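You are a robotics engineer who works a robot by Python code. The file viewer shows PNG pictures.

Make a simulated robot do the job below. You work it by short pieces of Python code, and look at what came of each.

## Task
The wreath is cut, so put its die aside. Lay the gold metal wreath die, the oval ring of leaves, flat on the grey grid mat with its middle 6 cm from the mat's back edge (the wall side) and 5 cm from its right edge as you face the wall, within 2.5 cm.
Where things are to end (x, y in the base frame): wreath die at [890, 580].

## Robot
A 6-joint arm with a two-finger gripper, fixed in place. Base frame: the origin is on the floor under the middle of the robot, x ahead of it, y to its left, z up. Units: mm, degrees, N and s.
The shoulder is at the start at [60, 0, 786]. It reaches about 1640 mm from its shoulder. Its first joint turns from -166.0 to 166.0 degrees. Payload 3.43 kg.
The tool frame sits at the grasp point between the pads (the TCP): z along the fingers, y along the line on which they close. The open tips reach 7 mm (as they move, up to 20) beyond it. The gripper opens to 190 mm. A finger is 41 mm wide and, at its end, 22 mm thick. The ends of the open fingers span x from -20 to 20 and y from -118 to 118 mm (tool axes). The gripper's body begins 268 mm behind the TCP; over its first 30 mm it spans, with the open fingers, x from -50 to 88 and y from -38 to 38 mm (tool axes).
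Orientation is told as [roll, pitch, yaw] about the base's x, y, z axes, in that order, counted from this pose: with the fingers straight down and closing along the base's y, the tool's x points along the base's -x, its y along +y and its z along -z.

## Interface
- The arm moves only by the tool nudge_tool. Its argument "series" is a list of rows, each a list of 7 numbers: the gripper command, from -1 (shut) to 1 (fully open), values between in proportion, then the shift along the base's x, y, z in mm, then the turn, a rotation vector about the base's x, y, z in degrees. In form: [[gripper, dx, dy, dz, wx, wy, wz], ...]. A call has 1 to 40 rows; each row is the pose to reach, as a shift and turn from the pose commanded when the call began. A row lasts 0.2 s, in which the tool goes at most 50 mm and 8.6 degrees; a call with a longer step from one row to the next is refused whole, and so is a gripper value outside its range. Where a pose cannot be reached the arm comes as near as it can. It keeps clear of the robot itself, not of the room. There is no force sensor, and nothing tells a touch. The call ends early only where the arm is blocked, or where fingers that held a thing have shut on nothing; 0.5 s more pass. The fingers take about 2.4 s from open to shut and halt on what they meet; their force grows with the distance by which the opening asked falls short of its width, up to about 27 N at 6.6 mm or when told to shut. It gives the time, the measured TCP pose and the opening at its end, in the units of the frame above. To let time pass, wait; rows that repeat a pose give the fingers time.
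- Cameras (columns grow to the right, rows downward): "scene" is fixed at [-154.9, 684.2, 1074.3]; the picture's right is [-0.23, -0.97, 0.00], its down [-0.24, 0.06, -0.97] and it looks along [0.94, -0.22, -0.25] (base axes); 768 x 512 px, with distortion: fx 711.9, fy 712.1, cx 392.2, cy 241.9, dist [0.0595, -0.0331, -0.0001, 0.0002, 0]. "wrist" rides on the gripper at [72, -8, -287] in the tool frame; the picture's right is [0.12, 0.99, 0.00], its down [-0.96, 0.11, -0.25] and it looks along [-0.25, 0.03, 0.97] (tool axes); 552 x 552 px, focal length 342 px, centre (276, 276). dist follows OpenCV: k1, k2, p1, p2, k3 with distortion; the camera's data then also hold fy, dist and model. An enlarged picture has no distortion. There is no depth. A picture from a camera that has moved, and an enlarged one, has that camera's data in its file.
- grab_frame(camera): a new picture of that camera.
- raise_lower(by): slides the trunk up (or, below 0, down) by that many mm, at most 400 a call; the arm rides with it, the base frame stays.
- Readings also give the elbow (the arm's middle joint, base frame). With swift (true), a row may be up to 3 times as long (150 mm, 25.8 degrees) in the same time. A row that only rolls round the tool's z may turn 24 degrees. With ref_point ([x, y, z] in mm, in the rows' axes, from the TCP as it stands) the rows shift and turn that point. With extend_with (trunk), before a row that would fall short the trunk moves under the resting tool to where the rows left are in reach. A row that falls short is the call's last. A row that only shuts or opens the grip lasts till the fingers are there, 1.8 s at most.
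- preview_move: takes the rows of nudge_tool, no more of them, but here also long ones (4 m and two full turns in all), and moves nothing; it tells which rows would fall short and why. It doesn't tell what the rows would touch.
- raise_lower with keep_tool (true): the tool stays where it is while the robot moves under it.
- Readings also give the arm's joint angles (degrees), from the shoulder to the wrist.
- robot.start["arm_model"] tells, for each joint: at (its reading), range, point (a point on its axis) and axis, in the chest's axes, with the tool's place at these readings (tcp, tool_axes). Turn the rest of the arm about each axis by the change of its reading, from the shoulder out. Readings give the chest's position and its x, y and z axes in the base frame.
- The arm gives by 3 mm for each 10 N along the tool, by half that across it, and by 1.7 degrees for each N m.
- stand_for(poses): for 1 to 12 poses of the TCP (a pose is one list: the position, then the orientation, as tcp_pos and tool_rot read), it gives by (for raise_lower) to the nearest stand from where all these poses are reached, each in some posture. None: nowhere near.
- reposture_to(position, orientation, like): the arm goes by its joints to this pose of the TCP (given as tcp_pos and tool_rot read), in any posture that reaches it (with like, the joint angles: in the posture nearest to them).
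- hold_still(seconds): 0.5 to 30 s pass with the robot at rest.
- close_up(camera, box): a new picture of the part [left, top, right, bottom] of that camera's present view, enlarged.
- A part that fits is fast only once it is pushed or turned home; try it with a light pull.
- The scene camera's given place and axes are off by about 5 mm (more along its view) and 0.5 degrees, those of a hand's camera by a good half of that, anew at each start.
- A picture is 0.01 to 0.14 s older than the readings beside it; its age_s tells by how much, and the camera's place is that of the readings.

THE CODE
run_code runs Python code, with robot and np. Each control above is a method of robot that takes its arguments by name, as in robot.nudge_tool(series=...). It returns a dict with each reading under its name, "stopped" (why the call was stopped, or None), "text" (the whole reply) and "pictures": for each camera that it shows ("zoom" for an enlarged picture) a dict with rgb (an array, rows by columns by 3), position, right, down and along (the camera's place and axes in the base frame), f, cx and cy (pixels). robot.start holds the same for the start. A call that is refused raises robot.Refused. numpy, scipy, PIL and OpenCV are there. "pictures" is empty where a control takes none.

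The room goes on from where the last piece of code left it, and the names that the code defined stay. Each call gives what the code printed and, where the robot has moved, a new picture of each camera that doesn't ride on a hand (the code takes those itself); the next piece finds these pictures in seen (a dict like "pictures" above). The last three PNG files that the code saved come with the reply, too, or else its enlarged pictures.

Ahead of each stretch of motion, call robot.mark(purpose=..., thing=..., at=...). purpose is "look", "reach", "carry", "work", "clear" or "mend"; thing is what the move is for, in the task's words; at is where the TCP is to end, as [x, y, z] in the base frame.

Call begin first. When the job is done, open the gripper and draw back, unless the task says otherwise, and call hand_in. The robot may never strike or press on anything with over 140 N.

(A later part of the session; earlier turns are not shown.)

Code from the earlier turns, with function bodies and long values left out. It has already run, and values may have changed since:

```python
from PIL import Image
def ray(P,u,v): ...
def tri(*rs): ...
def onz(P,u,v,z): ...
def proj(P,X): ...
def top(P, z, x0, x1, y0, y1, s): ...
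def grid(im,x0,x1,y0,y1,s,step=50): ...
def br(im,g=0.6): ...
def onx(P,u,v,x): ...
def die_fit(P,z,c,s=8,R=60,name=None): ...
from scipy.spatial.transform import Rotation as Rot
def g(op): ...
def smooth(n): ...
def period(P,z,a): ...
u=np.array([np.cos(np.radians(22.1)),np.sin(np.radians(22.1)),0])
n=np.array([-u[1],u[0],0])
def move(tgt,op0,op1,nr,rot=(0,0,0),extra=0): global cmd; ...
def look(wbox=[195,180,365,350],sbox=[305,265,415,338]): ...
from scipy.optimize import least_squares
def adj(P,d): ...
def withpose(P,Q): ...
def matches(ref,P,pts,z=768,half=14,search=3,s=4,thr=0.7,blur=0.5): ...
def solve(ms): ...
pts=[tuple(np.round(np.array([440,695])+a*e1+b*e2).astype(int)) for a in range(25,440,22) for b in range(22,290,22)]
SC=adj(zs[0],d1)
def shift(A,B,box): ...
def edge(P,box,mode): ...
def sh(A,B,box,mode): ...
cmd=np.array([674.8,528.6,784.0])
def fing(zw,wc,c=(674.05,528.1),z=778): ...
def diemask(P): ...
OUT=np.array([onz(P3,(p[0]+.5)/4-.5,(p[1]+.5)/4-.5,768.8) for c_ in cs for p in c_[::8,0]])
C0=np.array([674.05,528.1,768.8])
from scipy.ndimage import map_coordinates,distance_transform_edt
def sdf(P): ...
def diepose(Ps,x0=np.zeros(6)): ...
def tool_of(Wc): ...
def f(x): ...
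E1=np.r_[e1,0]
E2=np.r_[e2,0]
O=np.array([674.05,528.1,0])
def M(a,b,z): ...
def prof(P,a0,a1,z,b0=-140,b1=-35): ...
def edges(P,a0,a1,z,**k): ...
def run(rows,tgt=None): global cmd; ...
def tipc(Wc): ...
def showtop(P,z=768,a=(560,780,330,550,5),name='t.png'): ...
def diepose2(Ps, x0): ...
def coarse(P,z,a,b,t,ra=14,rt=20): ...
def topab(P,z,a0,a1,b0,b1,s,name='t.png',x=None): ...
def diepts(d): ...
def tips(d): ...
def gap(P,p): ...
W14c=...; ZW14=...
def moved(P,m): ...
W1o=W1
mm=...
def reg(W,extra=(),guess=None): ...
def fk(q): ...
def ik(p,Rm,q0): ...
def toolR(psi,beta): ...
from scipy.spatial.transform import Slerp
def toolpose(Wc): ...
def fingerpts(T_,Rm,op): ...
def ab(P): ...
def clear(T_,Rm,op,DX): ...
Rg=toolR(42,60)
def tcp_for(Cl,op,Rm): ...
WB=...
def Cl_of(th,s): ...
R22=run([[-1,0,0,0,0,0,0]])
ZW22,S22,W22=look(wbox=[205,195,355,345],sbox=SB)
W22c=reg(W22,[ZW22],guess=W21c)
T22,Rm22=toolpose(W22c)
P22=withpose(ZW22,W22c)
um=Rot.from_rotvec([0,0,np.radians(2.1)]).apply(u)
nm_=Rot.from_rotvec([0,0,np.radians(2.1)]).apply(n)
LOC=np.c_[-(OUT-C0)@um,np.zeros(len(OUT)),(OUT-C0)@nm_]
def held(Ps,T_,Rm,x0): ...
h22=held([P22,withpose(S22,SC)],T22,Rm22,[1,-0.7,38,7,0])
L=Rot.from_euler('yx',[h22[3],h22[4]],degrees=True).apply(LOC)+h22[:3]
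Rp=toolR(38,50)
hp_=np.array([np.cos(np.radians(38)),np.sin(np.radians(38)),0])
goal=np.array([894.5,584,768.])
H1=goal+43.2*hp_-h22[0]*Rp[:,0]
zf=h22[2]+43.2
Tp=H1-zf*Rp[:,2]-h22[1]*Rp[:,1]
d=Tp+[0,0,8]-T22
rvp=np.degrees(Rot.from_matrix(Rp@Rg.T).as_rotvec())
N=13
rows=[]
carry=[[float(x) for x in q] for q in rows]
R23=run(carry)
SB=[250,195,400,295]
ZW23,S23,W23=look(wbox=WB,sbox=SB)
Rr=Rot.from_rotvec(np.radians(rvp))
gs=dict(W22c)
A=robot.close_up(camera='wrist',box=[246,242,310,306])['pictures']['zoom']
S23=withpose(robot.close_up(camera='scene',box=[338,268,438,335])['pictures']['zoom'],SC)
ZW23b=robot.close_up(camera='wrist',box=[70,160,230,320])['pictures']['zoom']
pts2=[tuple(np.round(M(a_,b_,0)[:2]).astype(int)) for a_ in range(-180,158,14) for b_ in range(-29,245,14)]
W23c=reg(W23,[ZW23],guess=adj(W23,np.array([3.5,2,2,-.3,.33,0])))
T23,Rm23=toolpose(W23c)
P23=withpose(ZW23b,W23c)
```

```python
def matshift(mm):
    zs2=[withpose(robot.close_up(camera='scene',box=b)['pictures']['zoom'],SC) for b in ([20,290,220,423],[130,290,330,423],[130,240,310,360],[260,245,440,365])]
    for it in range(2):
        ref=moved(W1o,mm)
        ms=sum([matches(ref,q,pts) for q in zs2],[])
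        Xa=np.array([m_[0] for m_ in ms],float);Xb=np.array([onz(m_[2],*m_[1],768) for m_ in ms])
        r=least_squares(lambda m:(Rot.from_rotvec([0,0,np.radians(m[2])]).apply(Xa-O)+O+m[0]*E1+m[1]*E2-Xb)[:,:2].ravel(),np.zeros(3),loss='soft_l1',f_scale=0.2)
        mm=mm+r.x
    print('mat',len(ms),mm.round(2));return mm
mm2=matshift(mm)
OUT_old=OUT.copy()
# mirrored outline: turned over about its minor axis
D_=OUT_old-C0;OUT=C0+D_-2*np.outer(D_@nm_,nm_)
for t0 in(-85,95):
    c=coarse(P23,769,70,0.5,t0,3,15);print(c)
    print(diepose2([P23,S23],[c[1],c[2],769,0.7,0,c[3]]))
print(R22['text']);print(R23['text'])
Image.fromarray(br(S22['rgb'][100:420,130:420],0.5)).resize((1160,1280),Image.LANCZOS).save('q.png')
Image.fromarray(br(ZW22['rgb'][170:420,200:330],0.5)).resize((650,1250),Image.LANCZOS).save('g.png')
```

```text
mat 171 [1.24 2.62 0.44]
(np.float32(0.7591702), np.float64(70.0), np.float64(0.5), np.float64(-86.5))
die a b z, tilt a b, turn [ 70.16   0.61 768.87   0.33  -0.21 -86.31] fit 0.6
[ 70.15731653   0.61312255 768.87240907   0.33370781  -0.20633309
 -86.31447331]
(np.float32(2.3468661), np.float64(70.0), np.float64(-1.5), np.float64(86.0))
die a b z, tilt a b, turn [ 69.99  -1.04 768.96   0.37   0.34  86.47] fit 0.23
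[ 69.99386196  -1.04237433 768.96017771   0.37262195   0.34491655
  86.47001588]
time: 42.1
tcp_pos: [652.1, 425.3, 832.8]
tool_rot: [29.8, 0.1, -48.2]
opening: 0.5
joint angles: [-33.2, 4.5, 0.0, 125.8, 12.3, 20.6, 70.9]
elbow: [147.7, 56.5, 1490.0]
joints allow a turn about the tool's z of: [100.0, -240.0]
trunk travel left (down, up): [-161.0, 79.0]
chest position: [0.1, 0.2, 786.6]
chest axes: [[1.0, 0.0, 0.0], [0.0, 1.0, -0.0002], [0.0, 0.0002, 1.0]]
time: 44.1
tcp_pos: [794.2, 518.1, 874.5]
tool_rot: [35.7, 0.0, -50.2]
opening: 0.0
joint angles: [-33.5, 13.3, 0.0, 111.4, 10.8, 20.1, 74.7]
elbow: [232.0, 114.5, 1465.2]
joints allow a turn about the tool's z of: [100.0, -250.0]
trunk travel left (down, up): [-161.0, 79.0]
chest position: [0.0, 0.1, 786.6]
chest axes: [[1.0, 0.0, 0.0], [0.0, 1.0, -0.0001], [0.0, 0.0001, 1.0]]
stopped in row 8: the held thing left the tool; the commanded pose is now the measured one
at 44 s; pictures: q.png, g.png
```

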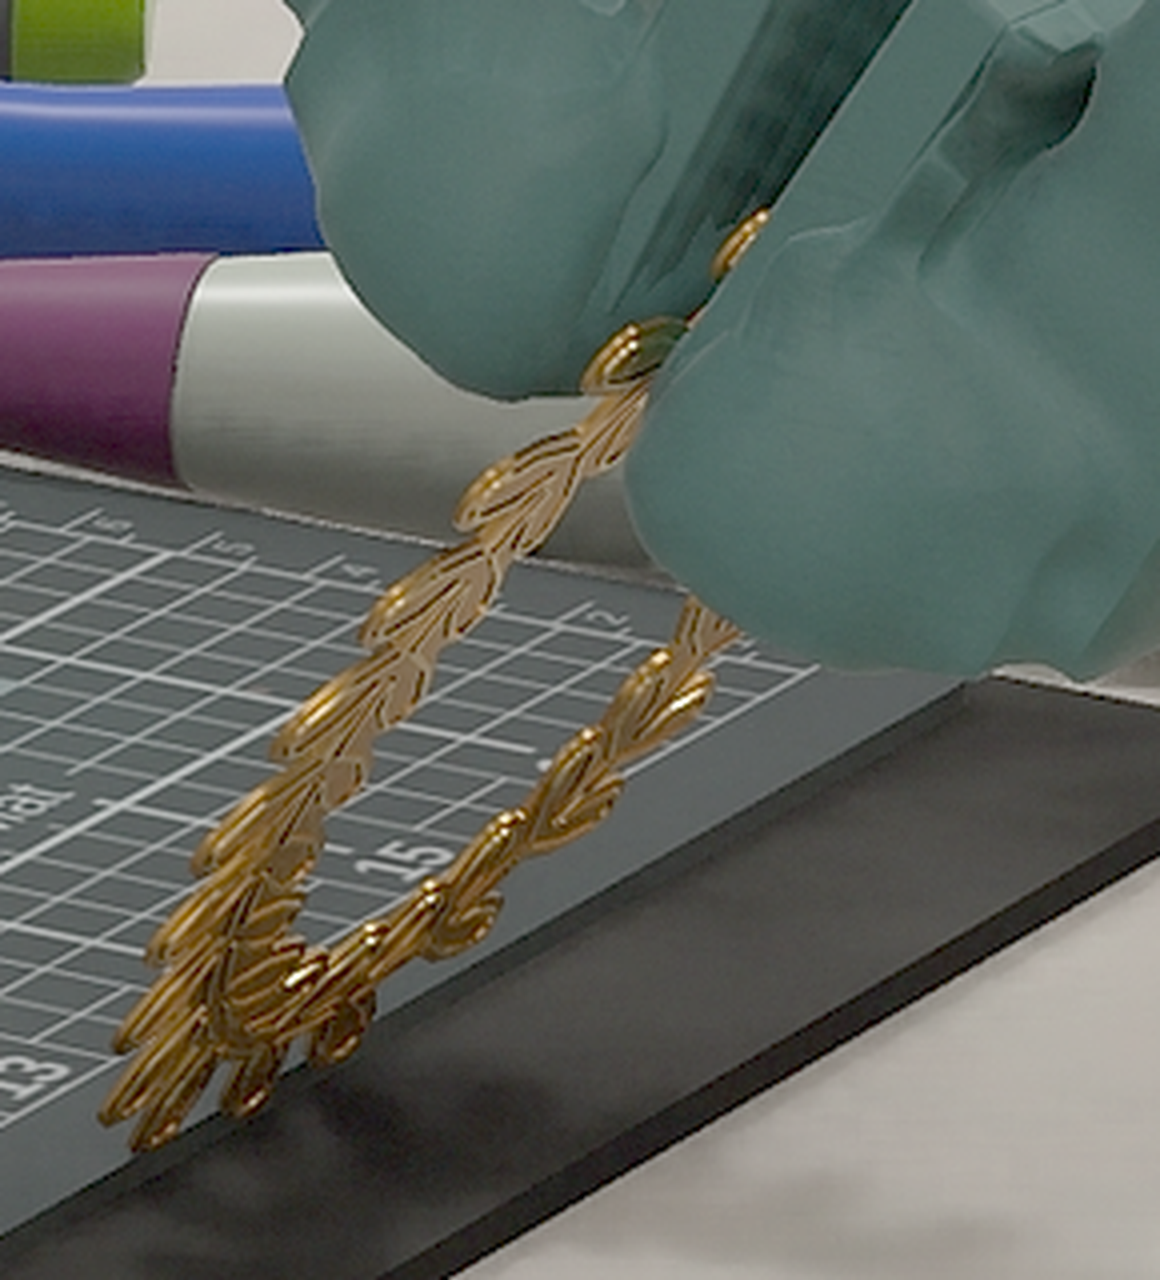

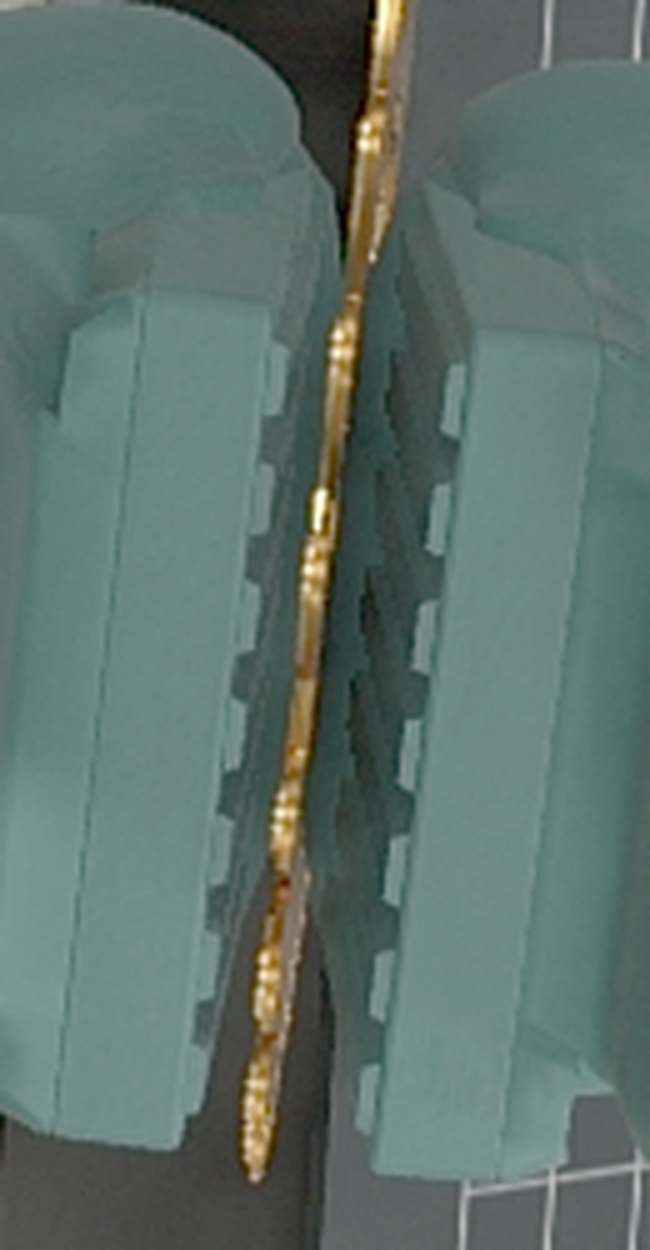

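```python
x23=np.array([70.16,0.61,768.87,0.33,-0.21,-86.31])
def ell(x):
    t_=np.radians(np.arange(0,360,0.5));P_=43.2*np.outer(np.cos(t_),nm_)+34.8*np.outer(np.sin(t_),um)
    Rm=Rot.from_rotvec(np.radians(x[3]*E1+x[4]*E2))*Rot.from_rotvec([0,0,np.radians(x[5])])
    return ab(Rm.apply(P_)+M(*x[:3]))
def touch_b(x,a_,zb=768):
    E=ell(x);h=np.clip(E[:,2]-zb,0,11);r2=22*h-h*h-(E[:,0]-a_)**2;k=r2>0
    return (E[k,1]+np.sqrt(r2[k])).max()
xx=x23+[0,0,.3,0,0,0]
print([(a_,round(touch_b(xx,a_),1)) for a_ in(48,50,52,54,56,100,101.5,103)])
aL,aR=51.5,101.8;op=aR-aL-22
Rv=np.array([E2,E1,[0,0,-1]]).T
Rpush=Rot.from_rotvec(np.radians(8)*E1).as_matrix()@Rv
cmd=np.array(R23['tcp_pos']);Rc=toolR(39.8,54.3)
OFF=np.array([-1.0,1.3,2.9])
sb=max(touch_b(xx,aL),touch_b(xx,aR))+4.5
tgt=M((aL+aR)/2,sb+11.1,788.65)-OFF;print(op,sb,tgt)
d=tgt-cmd;N=14;rows=[];q=R23['joint angles']
sl=Slerp([0,1],Rot.from_matrix([Rc,Rpush]))
for i in range(1,N+1):
    t_=i/N;s=t_*t_*(3-2*t_);sr=np.interp(t_,[0,0.075,0.83,0.93,1],[0,0.04,0.97,1,1])
    dd=np.r_[d[:2]*sr,d[2]*(0.6*s+0.4*t_*t_)]
    rows.append([g(op),*dd,*np.degrees((sl(sr)*Rot.from_matrix(Rc).inv()).as_rotvec())])
    q=ik(cmd+dd,sl(sr).as_matrix(),q)
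    if i>9:print(i,clear(cmd+dd+OFF,sl(sr).as_matrix(),op,diepts(x23)),q.round(0))
rows=[[float(x) for x in q] for q in rows]
pv=robot.preview_move(series=rows)['text'];print(pv)
if 'every row' in pv:
    robot.mark(purpose='mend',thing='wreath die',at=[float(x) for x in tgt.round(1)])
    R24=run(rows)
    SB=[325,245,455,332];WB=[180,195,370,385]
    ZW24,S24,W24=look(wbox=WB,sbox=SB)
    W24c=reg(W24,[ZW24],guess=adj(W24,np.array([-1,1.5,-1,-.15,.3,0])));p24=tipc(W24c);T24,Rm24=toolpose(W24c);print(ab(T24),ab(cmd+OFF))
```

```text
[(48, np.float64(37.6)), (50, np.float64(39.3)), (52, np.float64(40.8)), (54, np.float64(42.2)), (56, np.float64(43.4)), (100, np.float64(37.2)), (101.5, np.float64(35.4)), (103, np.float64(33.4))]
28.299999999999997 44.97704950382618 [768.97216717 512.71154743 785.75      ]
10 [23.9 23.2 29.4 34.6] [-37.  23.   0.  96.  -2.  49. 158.]
11 [17.4 17.3 20.  23.6] [-36.  24.   0.  94.  -0.  52. 164.]
12 [11.  11.4 11.7 14.3] [-35.  25.   0.  93.   1.  53. 168.]
13 [4.7 6.3 4.7 8.1] [-35.  25.   0.  93.   2.  53. 169.]
14 [0.  1.7 0.  4. ] [-35.  25.   0.  94.   2.  53. 169.]
every row is in reach
cmd [769.  512.7 785.8] tcp [768.2, 512.8, 786.0] [0.1, 8.1, -134.6] op 27.5 stopped None t 47.2 [-35.4, 25.3, 0.0, 93.8, 1.5, 52.9, 169.2]
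cam [ 783.6  540.5 1080.8]
reg 205 [-3.12  1.46  0.16] 0.179 cam [ 780.48  541.96 1080.96]
tips centre [768.5 516.  770.1] a,b 75.6 57.9 lean a,b [-0.2  -8.08] closing dir -44.6
[[ 75.54953118  55.09894745 789.58986712]] [[ 76.65       56.0770495 788.65     ]]
at 47 s; pictures: scene, w.png, s.png
```

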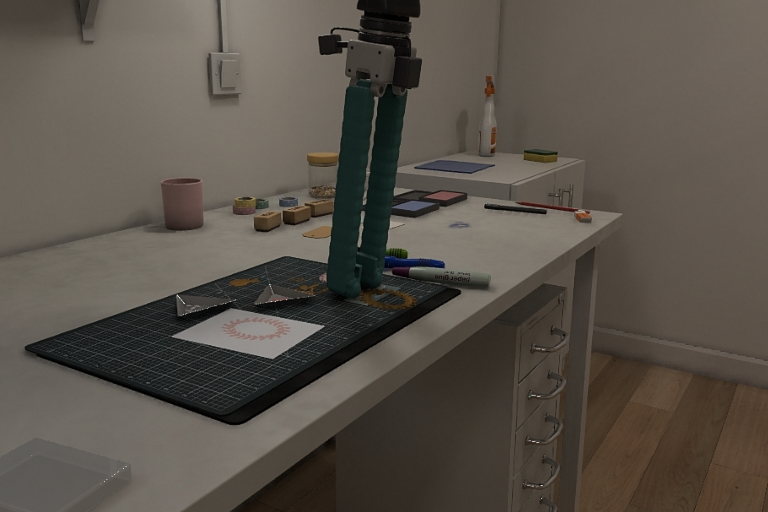

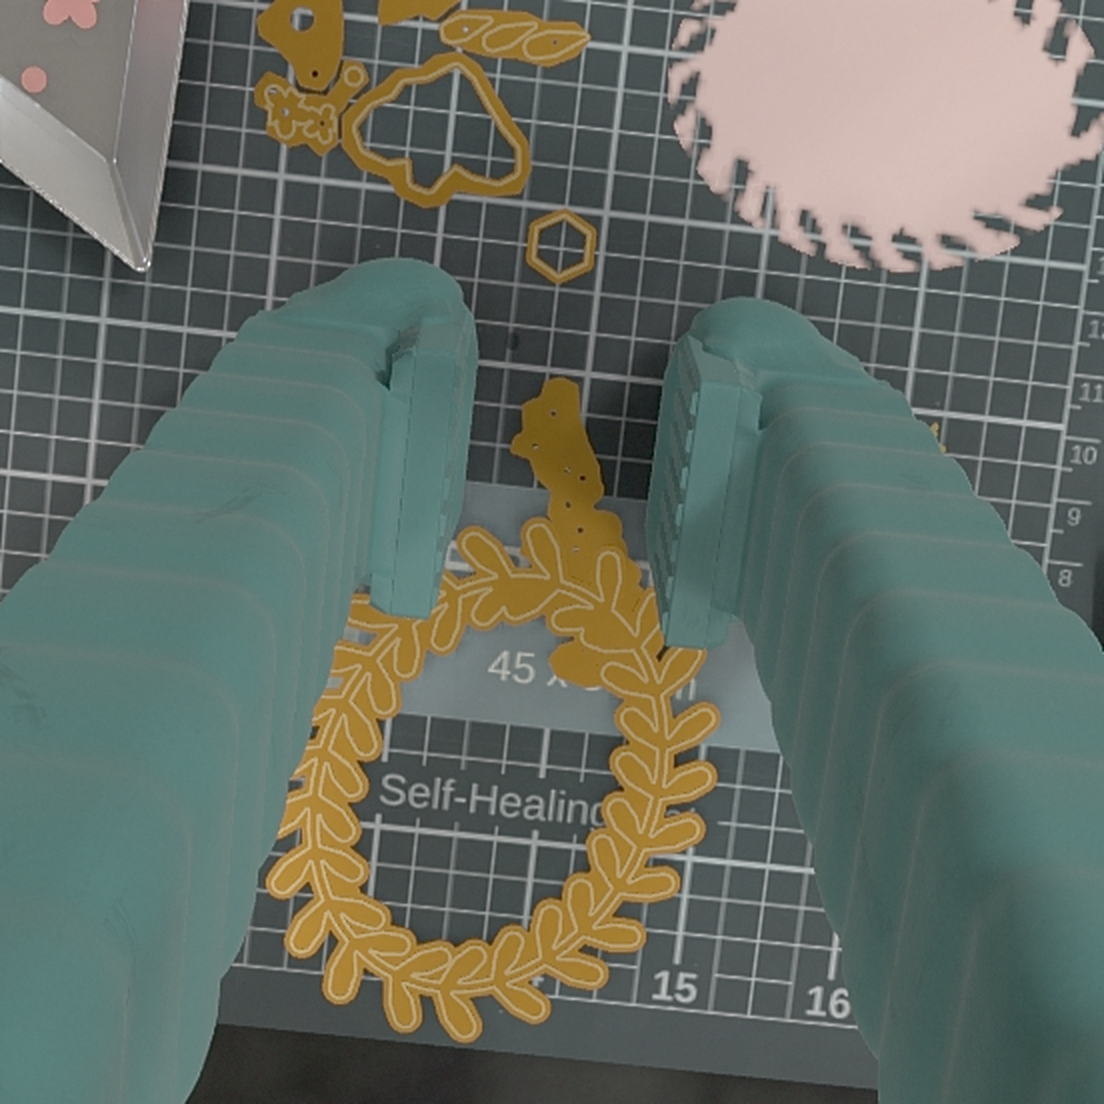

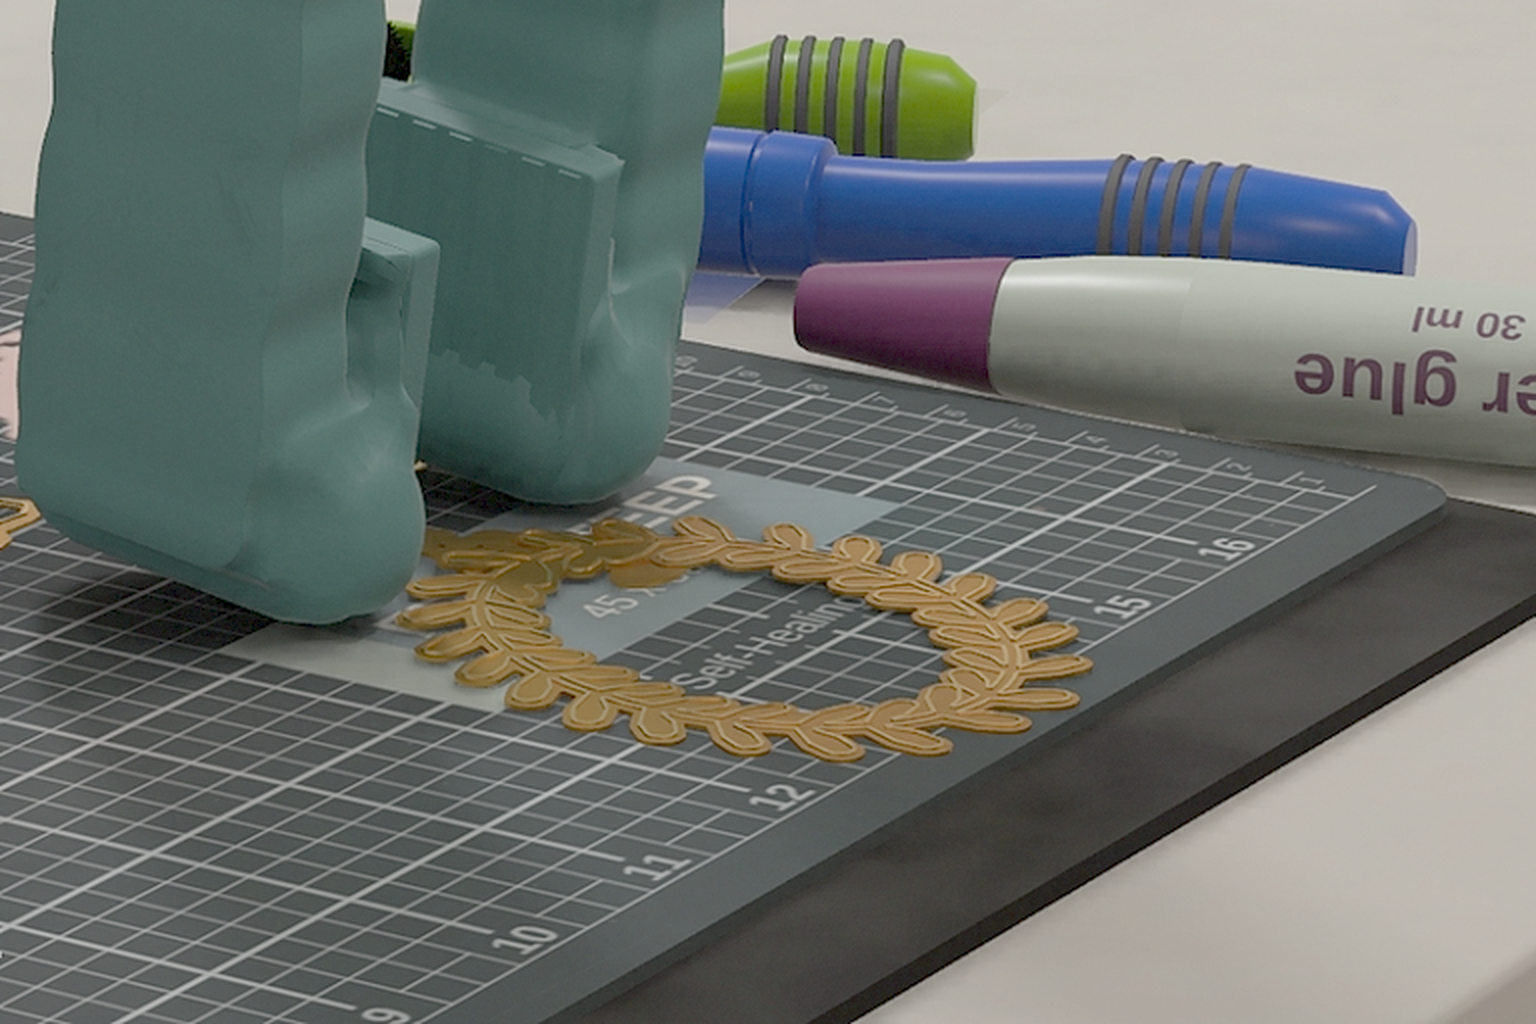

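```python
D=67
robot.mark(purpose='mend',thing='wreath die',at=[float(x) for x in (cmd-D*E2+1.2*E1).round(1)])
def trap(N,k=2):
    v=np.minimum(np.minimum(np.arange(N)+.5,np.arange(N)[::-1]+.5)/k,1);return np.cumsum(v)/v.sum()
rows=[[g(op),*(-D*s*E2+1.2*min(1,s*8)*E1+[0,0,-0.2]),0,0,0] for s in trap(13)]
R25=run(rows)
SB=[355,255,495,348]
ZW25,S25,W25=look(wbox=WB,sbox=SB)
W25c=reg(W25,[ZW25],guess=adj(W24c,np.r_[rows[-1][1:4],0,0,0]));p25=tipc(W25c);T25,Rm25=toolpose(W25c);print(ab(T25),ab(cmd+OFF))
P25=withpose(ZW25,W25c)
c=min(coarse(P25,768,73,bb,-86,9,15) for bb in(-60,-44));print(c)
x25=diepose2([P25,withpose(S25,SC)],[c[1],c[2],767.5,4,0,c[3]])
```

```text
cmd [722.7 464.3 785.6] tcp [721.3, 465.0, 786.8] [0.0, 8.1, -134.7] op 27.8 stopped None t 50.1 [-34.2, 20.5, 0.0, 101.9, 2.0, 49.6, 167.8]
cam [ 736.9  491.3 1081. ]
reg 195 [-0.45  4.38  0.03] 0.412 cam [ 736.45  495.68 1081.03]
tips centre [724.4 469.2 770.3] a,b 77.3 -6.4 lean a,b [-0.2  -7.99] closing dir -44.4
[[ 77.20107969  -9.18611157 789.71746896]] [[ 77.85      -10.9229505 788.45     ]]
(np.float32(1.7771535), np.float64(67.0), np.float64(-59.0), np.float64(-101.0))
die a b z, tilt a b, turn [  70.69  -59.87  766.4     0.62   -0.07 -100.95] fit 0.34
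at 50 s; pictures: scene, w.png, s.png
```

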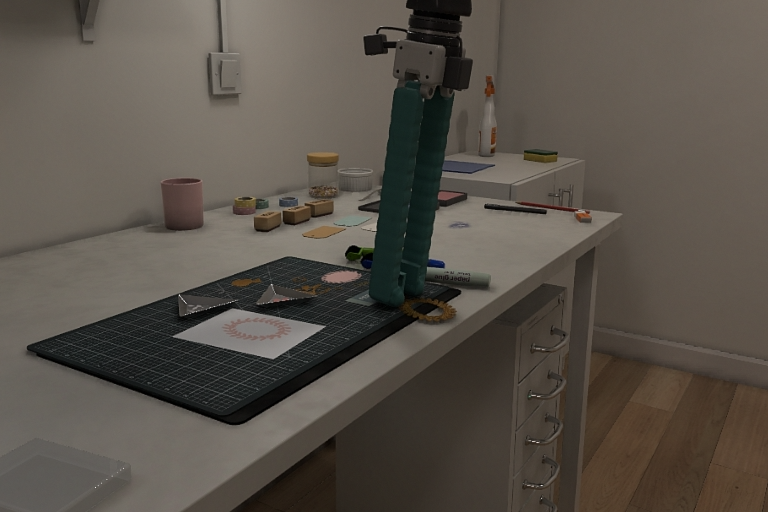

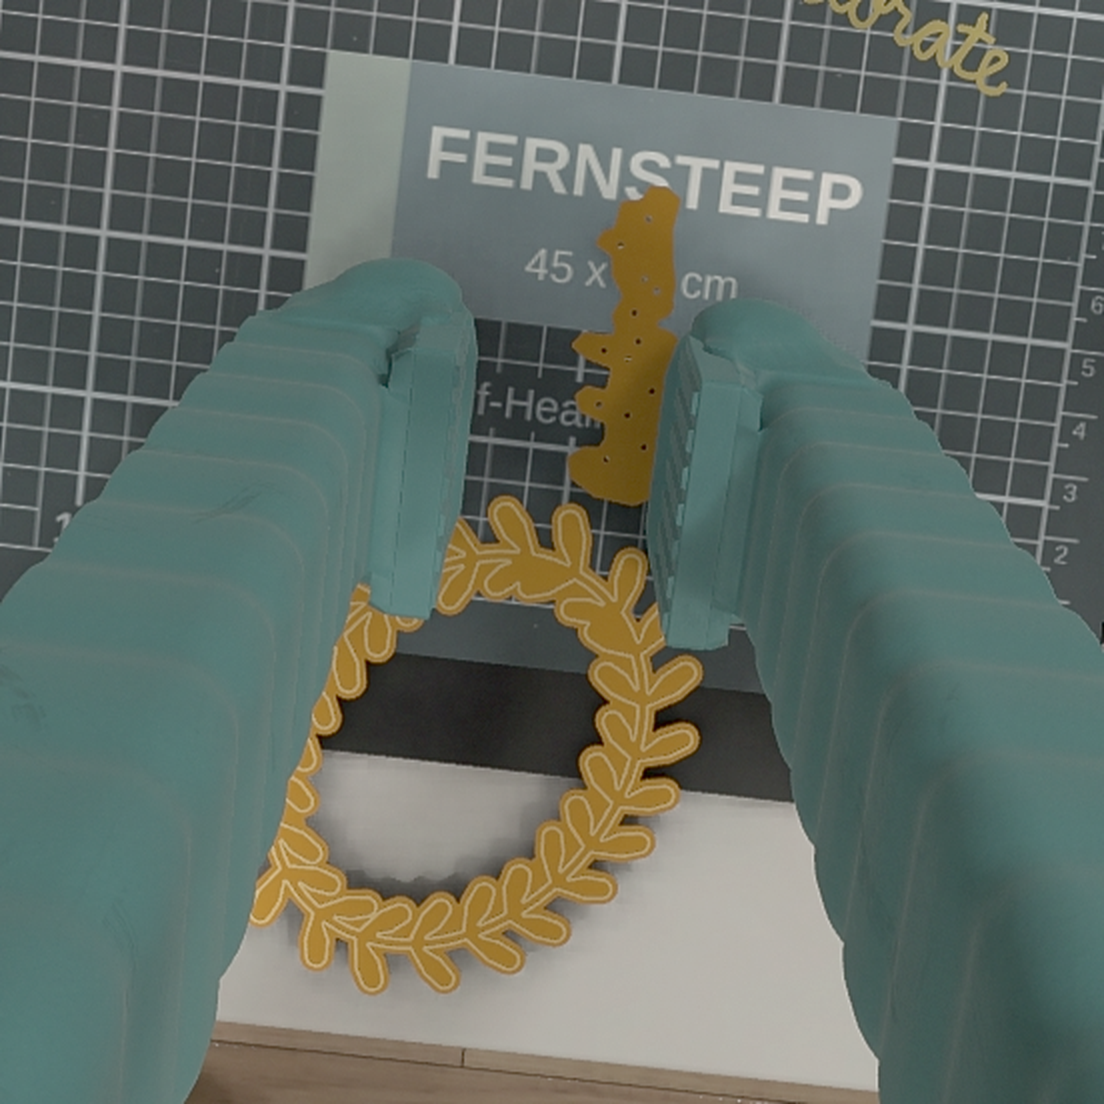

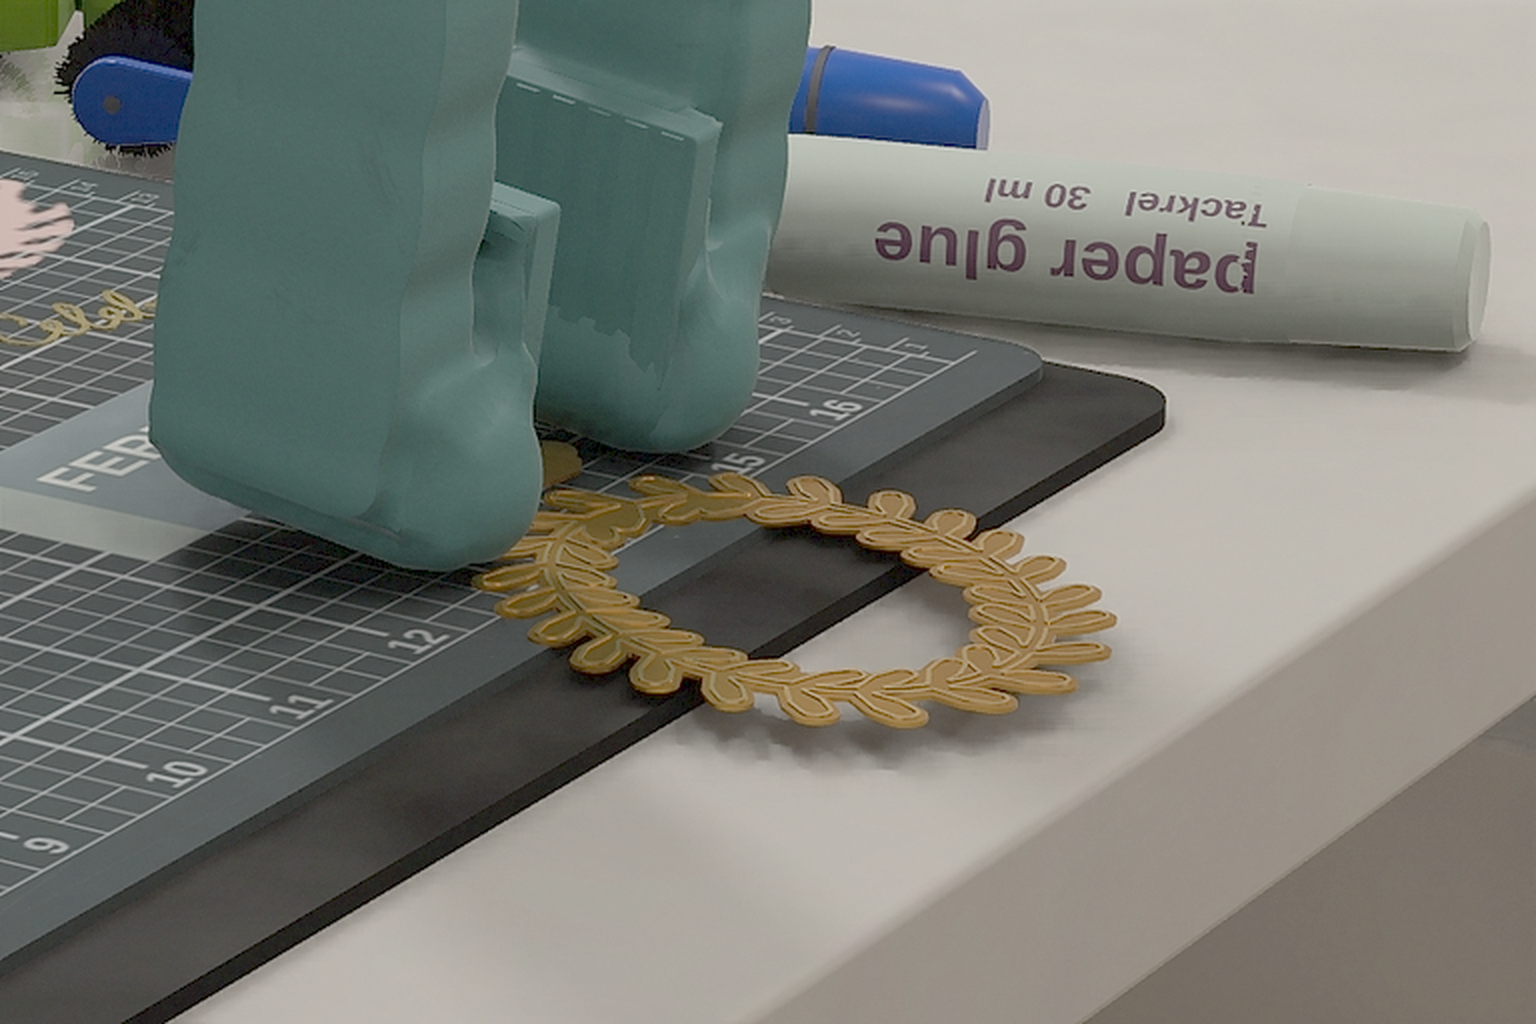

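```python
def matshift(mm):
    zs2=[withpose(robot.close_up(camera='scene',box=b)['pictures']['zoom'],SC) for b in ([20,290,220,423],[130,290,330,423],[130,240,310,360],[260,245,440,365])]
    best=None
    for db in(-6,-3,0,3):
        for dr in(-0.7,0,0.7):
            m0=mm+[0,db,dr];k=len(sum([matches(moved(W1o,m0),q,pts[::3],thr=0.85) for q in zs2],[]))
            if best is None or k>best[0]:best=(k,m0)
    mm=best[1]
    for it in range(3):
        ref=moved(W1o,mm)
        ms=sum([matches(ref,q,pts) for q in zs2],[])
        Xa=np.array([m_[0] for m_ in ms],float);Xb=np.array([onz(m_[2],*m_[1],768) for m_ in ms])
        r=least_squares(lambda m:(Rot.from_rotvec([0,0,np.radians(m[2])]).apply(Xa-O)+O+m[0]*E1+m[1]*E2-Xb)[:,:2].ravel(),np.zeros(3),loss='soft_l1',f_scale=0.2)
        mm=mm+r.x
    print('mat',len(ms),mm.round(2));return mm
mm=matshift(mm);W1=moved(W1o,mm)
W25c=reg(W25,[ZW25],guess=adj(W24c,np.r_[rows[-1][1:4],0,0,0]));p25=tipc(W25c);T25,Rm25=toolpose(W25c);print(ab(T25),ab(cmd+OFF))
P25=withpose(ZW25,W25c)
c=coarse(P25,768.5,67,-61,-97,6,10);print(c)
x25=diepose2([P25,withpose(S25,SC)],[c[1],c[2],768.5,0.5,0,c[3]])
topab(P25,768.5,0,150,-120,70,6,x=x25)
# small die: holes before / now
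Pk=withpose(ZW14,W14c)
k0=ab([onz(Pk,714/2,61/2,768.7),onz(Pk,745/2,328/2,768.7)]);k1=ab([onz(P25,648/2,219/2,768.7),onz(P25,606/2,460/2,768.7)])
print(k0.round(1),k1.round(1),np.linalg.norm(k1.mean(0)-k0.mean(0)),[np.degrees(np.arctan2(*(k[0]-k[1])[1::-1])) for k in(k0,k1)])
```

```text
mat 139 [ 1.07 -0.2   0.08]
reg 181 [-2.58  1.86  0.02] 0.37 cam [ 734.32  493.16 1081.02]
tips centre [722.  466.9 770.2] a,b 77.1 -9.7 lean a,b [-0.2 -8. ] closing dir -44.7
[[ 77.01303216 -12.4777457  789.69255969]] [[ 77.85      -10.9229505 788.45     ]]
(np.float32(1.8305101), np.float64(66.0), np.float64(-62.0), np.float64(-101.0))
die a b z, tilt a b, turn [  66.12  -62.53  768.32    0.51   -0.04 -101.1 ] fit 0.58
[[ 73.1  57.7 768.7]
 [ 82.5  20.6 768.7]] [[ 86.5  24.4 768.7]
 [ 84.5 -13.9 768.7]] 34.726783351224356 [np.float64(104.33367997332924), np.float64(87.0653271485458)]
at 50 s; pictures: t.png
```

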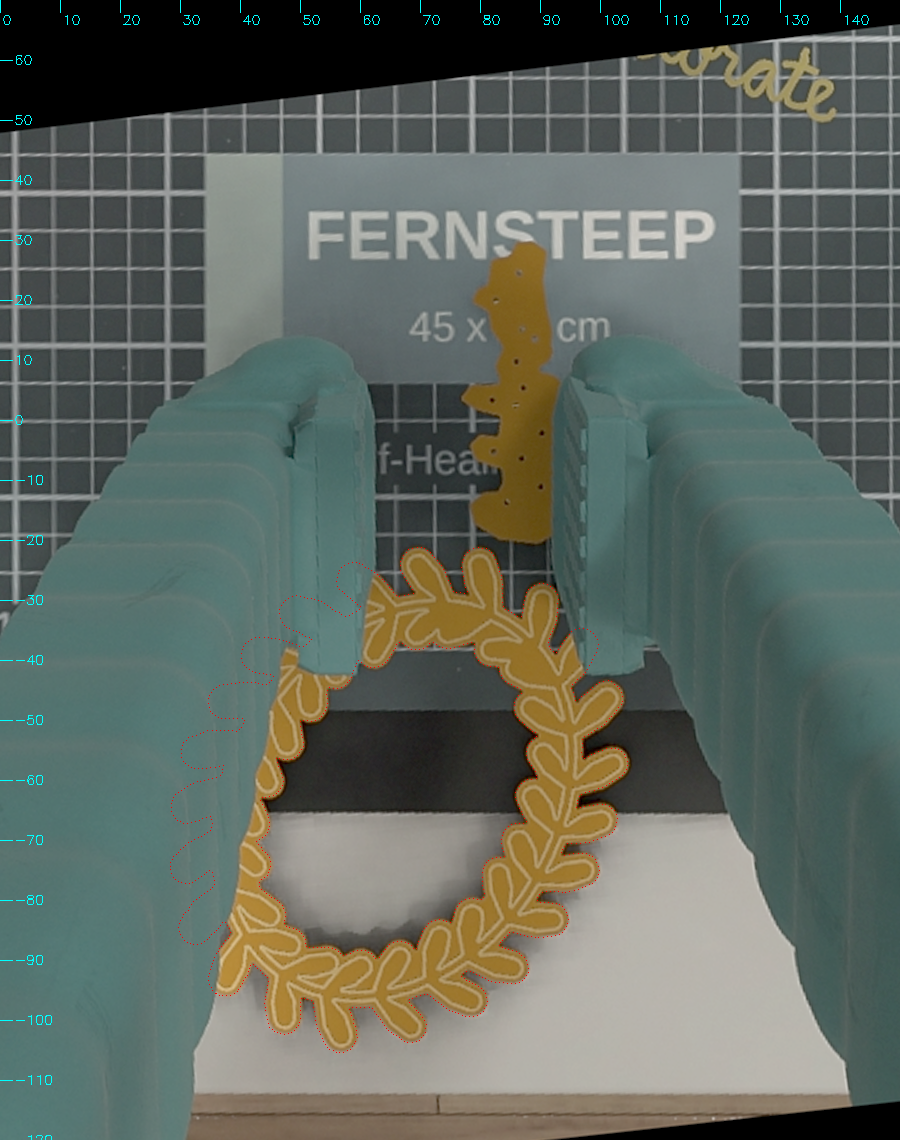

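```python
xx=np.array([66.12,-62.53,767.5,5.1,0,-101.1]);print([(a_,round(touch_b(xx,a_),1)) for a_ in(56,60,64,66,68)])
da=13.5;back=11.5;fin=-47.3+23.6
rows=[[g(op),*(1*E1+3.5*E2+[0,0,4]),0,0,0],[g(op),*(6.5*E1+9*E2+[0,0,5]),0,0,0],[g(op),*(12*E1+back*E2+[0,0,3]),0,0,0],[g(op),*(da*E1+back*E2+[0,0,0.3]),0,0,0]]
rows+=[[g(op),*(da*E1+(back+(fin-back)*s)*E2+[0,0,0.3]),0,0,0] for s in trap(8)]
robot.mark(purpose='mend',thing='wreath die',at=[float(x) for x in (cmd+rows[-1][1:4]).round(1)])
R26=run(rows)
SB=[375,262,515,355]
ZW26,S26,W26=look(wbox=WB,sbox=SB)
mm=matshift(mm);W1=moved(W1o,mm)
W26c=reg(W26,[ZW26],guess=adj(W25c,np.r_[rows[-1][1:4],0,0,0]));p26=tipc(W26c);T26,Rm26=toolpose(W26c);print(ab(T26),ab(cmd+OFF))
P26=withpose(ZW26,W26c)
c=coarse(P26,765.3,66,-86,-101,8,15);print(c)
x26=diepose2([P26,withpose(S26,SC)],[c[1],c[2],765.3,3.4,0,c[3]])
E=ell(x26);print(E[E[:,1].argmin()],E[E[:,1].argmax()])
```

```text
[(56, np.float64(-17.9)), (60, np.float64(-16.3)), (64, np.float64(-15.1)), (66, np.float64(-14.7)), (68, np.float64(-14.4))]
cmd [715.6 437.9 785.8] tcp [715.5, 437.9, 786.6] [0.0, 8.2, -134.7] op 27.8 stopped None t 52.8 [-32.8, 19.0, 0.0, 104.3, 2.3, 48.6, 166.1]
cam [ 730.3  465.3 1081.3]
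mat 142 [ 1.09 -0.58  0.03]
reg 161 [-3.4   2.73  0.11] 0.426 cam [ 726.9   468.03 1081.41]
tips centre [715.5 441.2 770.6] a,b 90.6 -32.5 lean a,b [-0.41 -8.05] closing dir -44.7
[[ 90.45674619 -35.30314497 790.0980618 ]] [[ 91.35      -34.6229505 788.75     ]]
(np.float32(2.455888), np.float64(67.0), np.float64(-87.0), np.float64(-101.0))
die a b z, tilt a b, turn [  67.    -86.62  765.8     3.75   -0.74 -101.83] fit 0.49
[  59.69450102 -127.43339641  763.02600558] [ 74.31167724 -45.81358358 768.56846665]
at 53 s; pictures: scene, w.png, s.png
```

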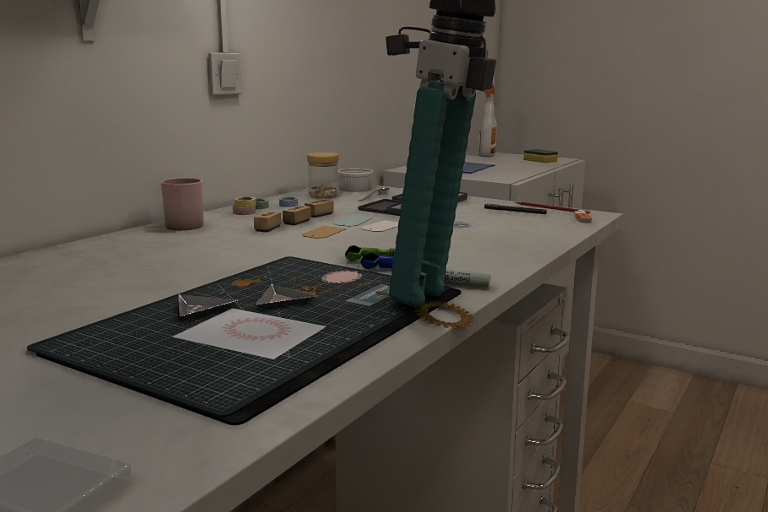

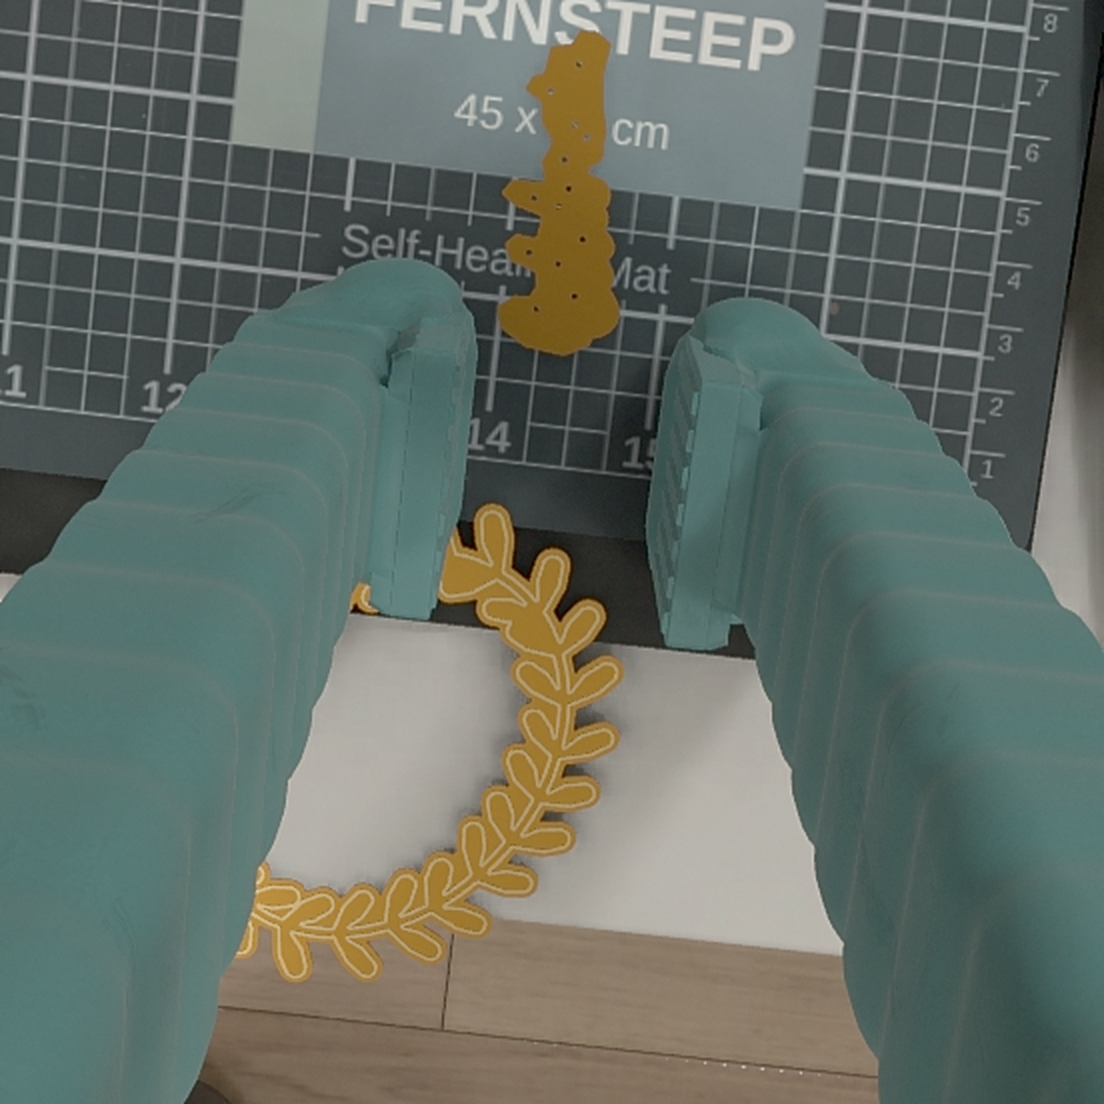

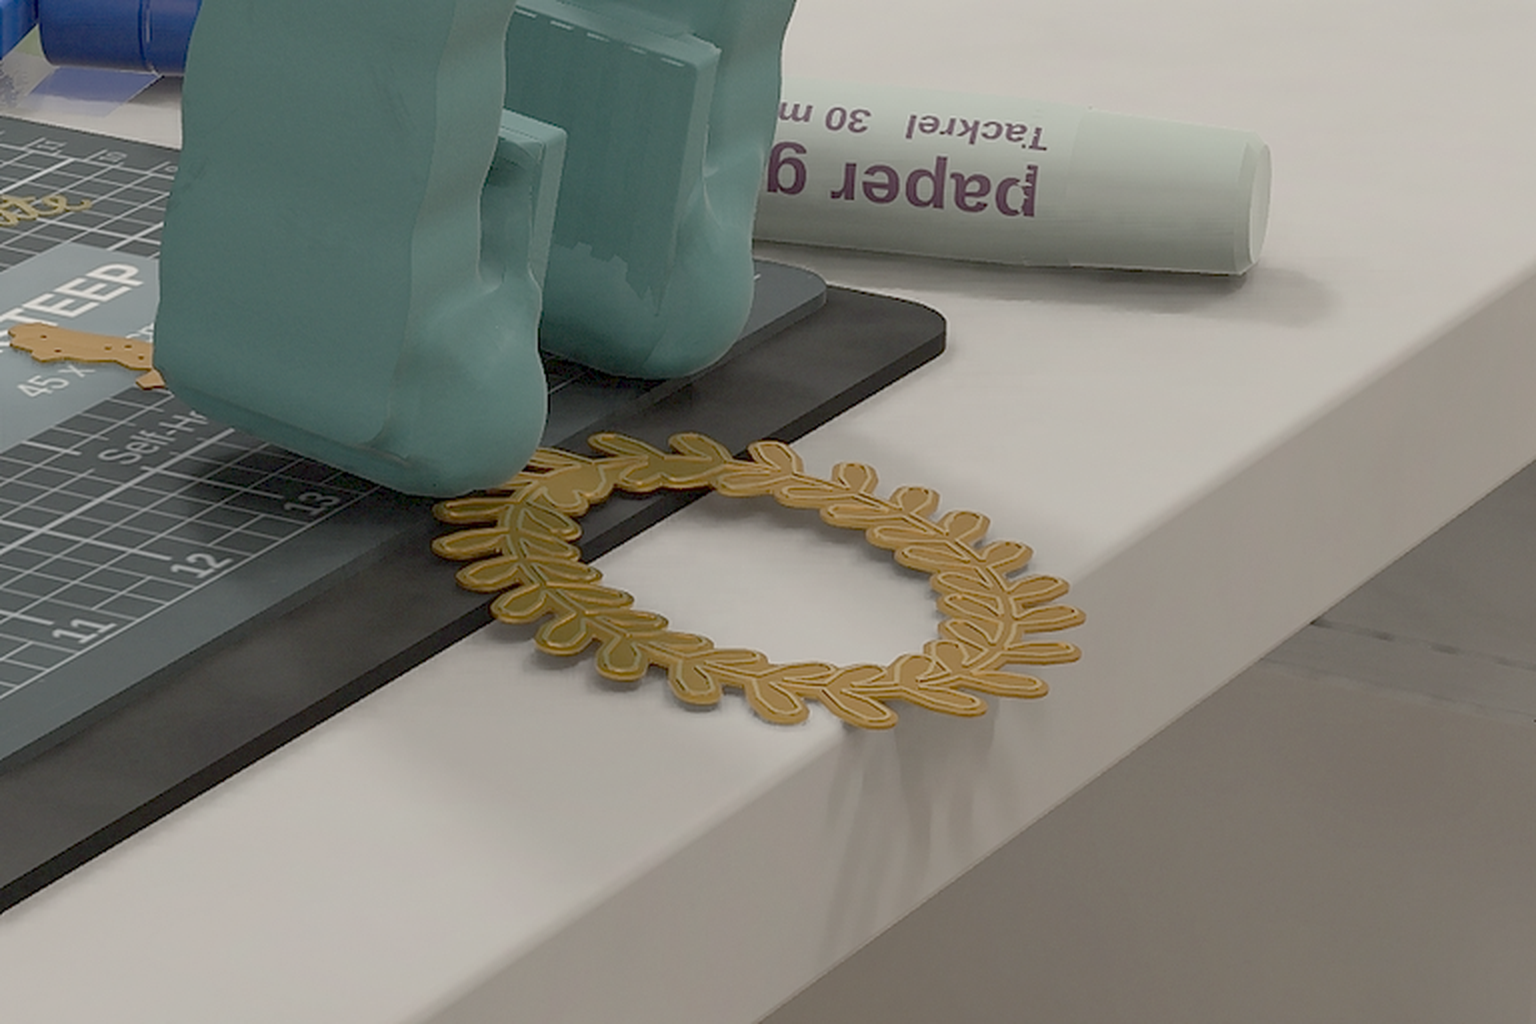

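```python
rows=[[g(op),*(2.5*E1+4*E2+[0,0,2]),0,0,0],[g(op),*(7.5*E1+7*E2+[0,0,1.5]),0,0,0],[g(op),*(8.7*E1+6.5*E2+[0,0,-0.2]),0,0,0]]
rows+=[[g(op),*(8.7*E1+b_*E2+[0,0,-0.2]),0,0,0] for b_ in(4.5,2,-0.2,-1.8)]
robot.mark(purpose='mend',thing='wreath die',at=[float(x) for x in (cmd+rows[-1][1:4]).round(1)])
R27=run(rows)
ZW27,S27,W27=look(wbox=WB,sbox=SB)
W27c=reg(W27,[ZW27],guess=adj(W26c,np.r_[rows[-1][1:4],0,0,0]));p27=tipc(W27c);T27,Rm27=toolpose(W27c);print(ab(T27),ab(cmd+OFF))
P27=withpose(ZW27,W27c)
x27=diepose2([P27,withpose(S27,SC)],x26+[0,-3,-0.7,-0.4,0.7,0])
E=ell(x27);print(E[E[:,1].argmin()],E[E[:,1].argmax()])
```

```text
cmd [720.5 430.5 785.6] tcp [719.8, 430.8, 786.2] [0.1, 8.1, -134.7] op 27.8 stopped None t 54.6 [-32.2, 19.1, 0.0, 104.2, 2.4, 48.8, 165.4]
cam [ 734.7  458.8 1081.6]
reg 153 [-2.11  2.8  -0.14] 0.406 cam [ 732.59  461.6  1081.46]
tips centre [720.9 434.  770.8] a,b 99.5 -34.0 lean a,b [-0.46 -7.9 ] closing dir -44.7
[[ 99.34074758 -36.66385347 790.23592835]] [[100.05      -36.4229505 788.55     ]]
die a b z, tilt a b, turn [  67.43  -88.79  765.      3.26   -0.06 -102.08] fit 0.51
[  60.24171339 -129.59229086  762.67105187] [ 74.61293375 -47.98912026 767.33119722]
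at 55 s; pictures: scene, w.png, s.png
```

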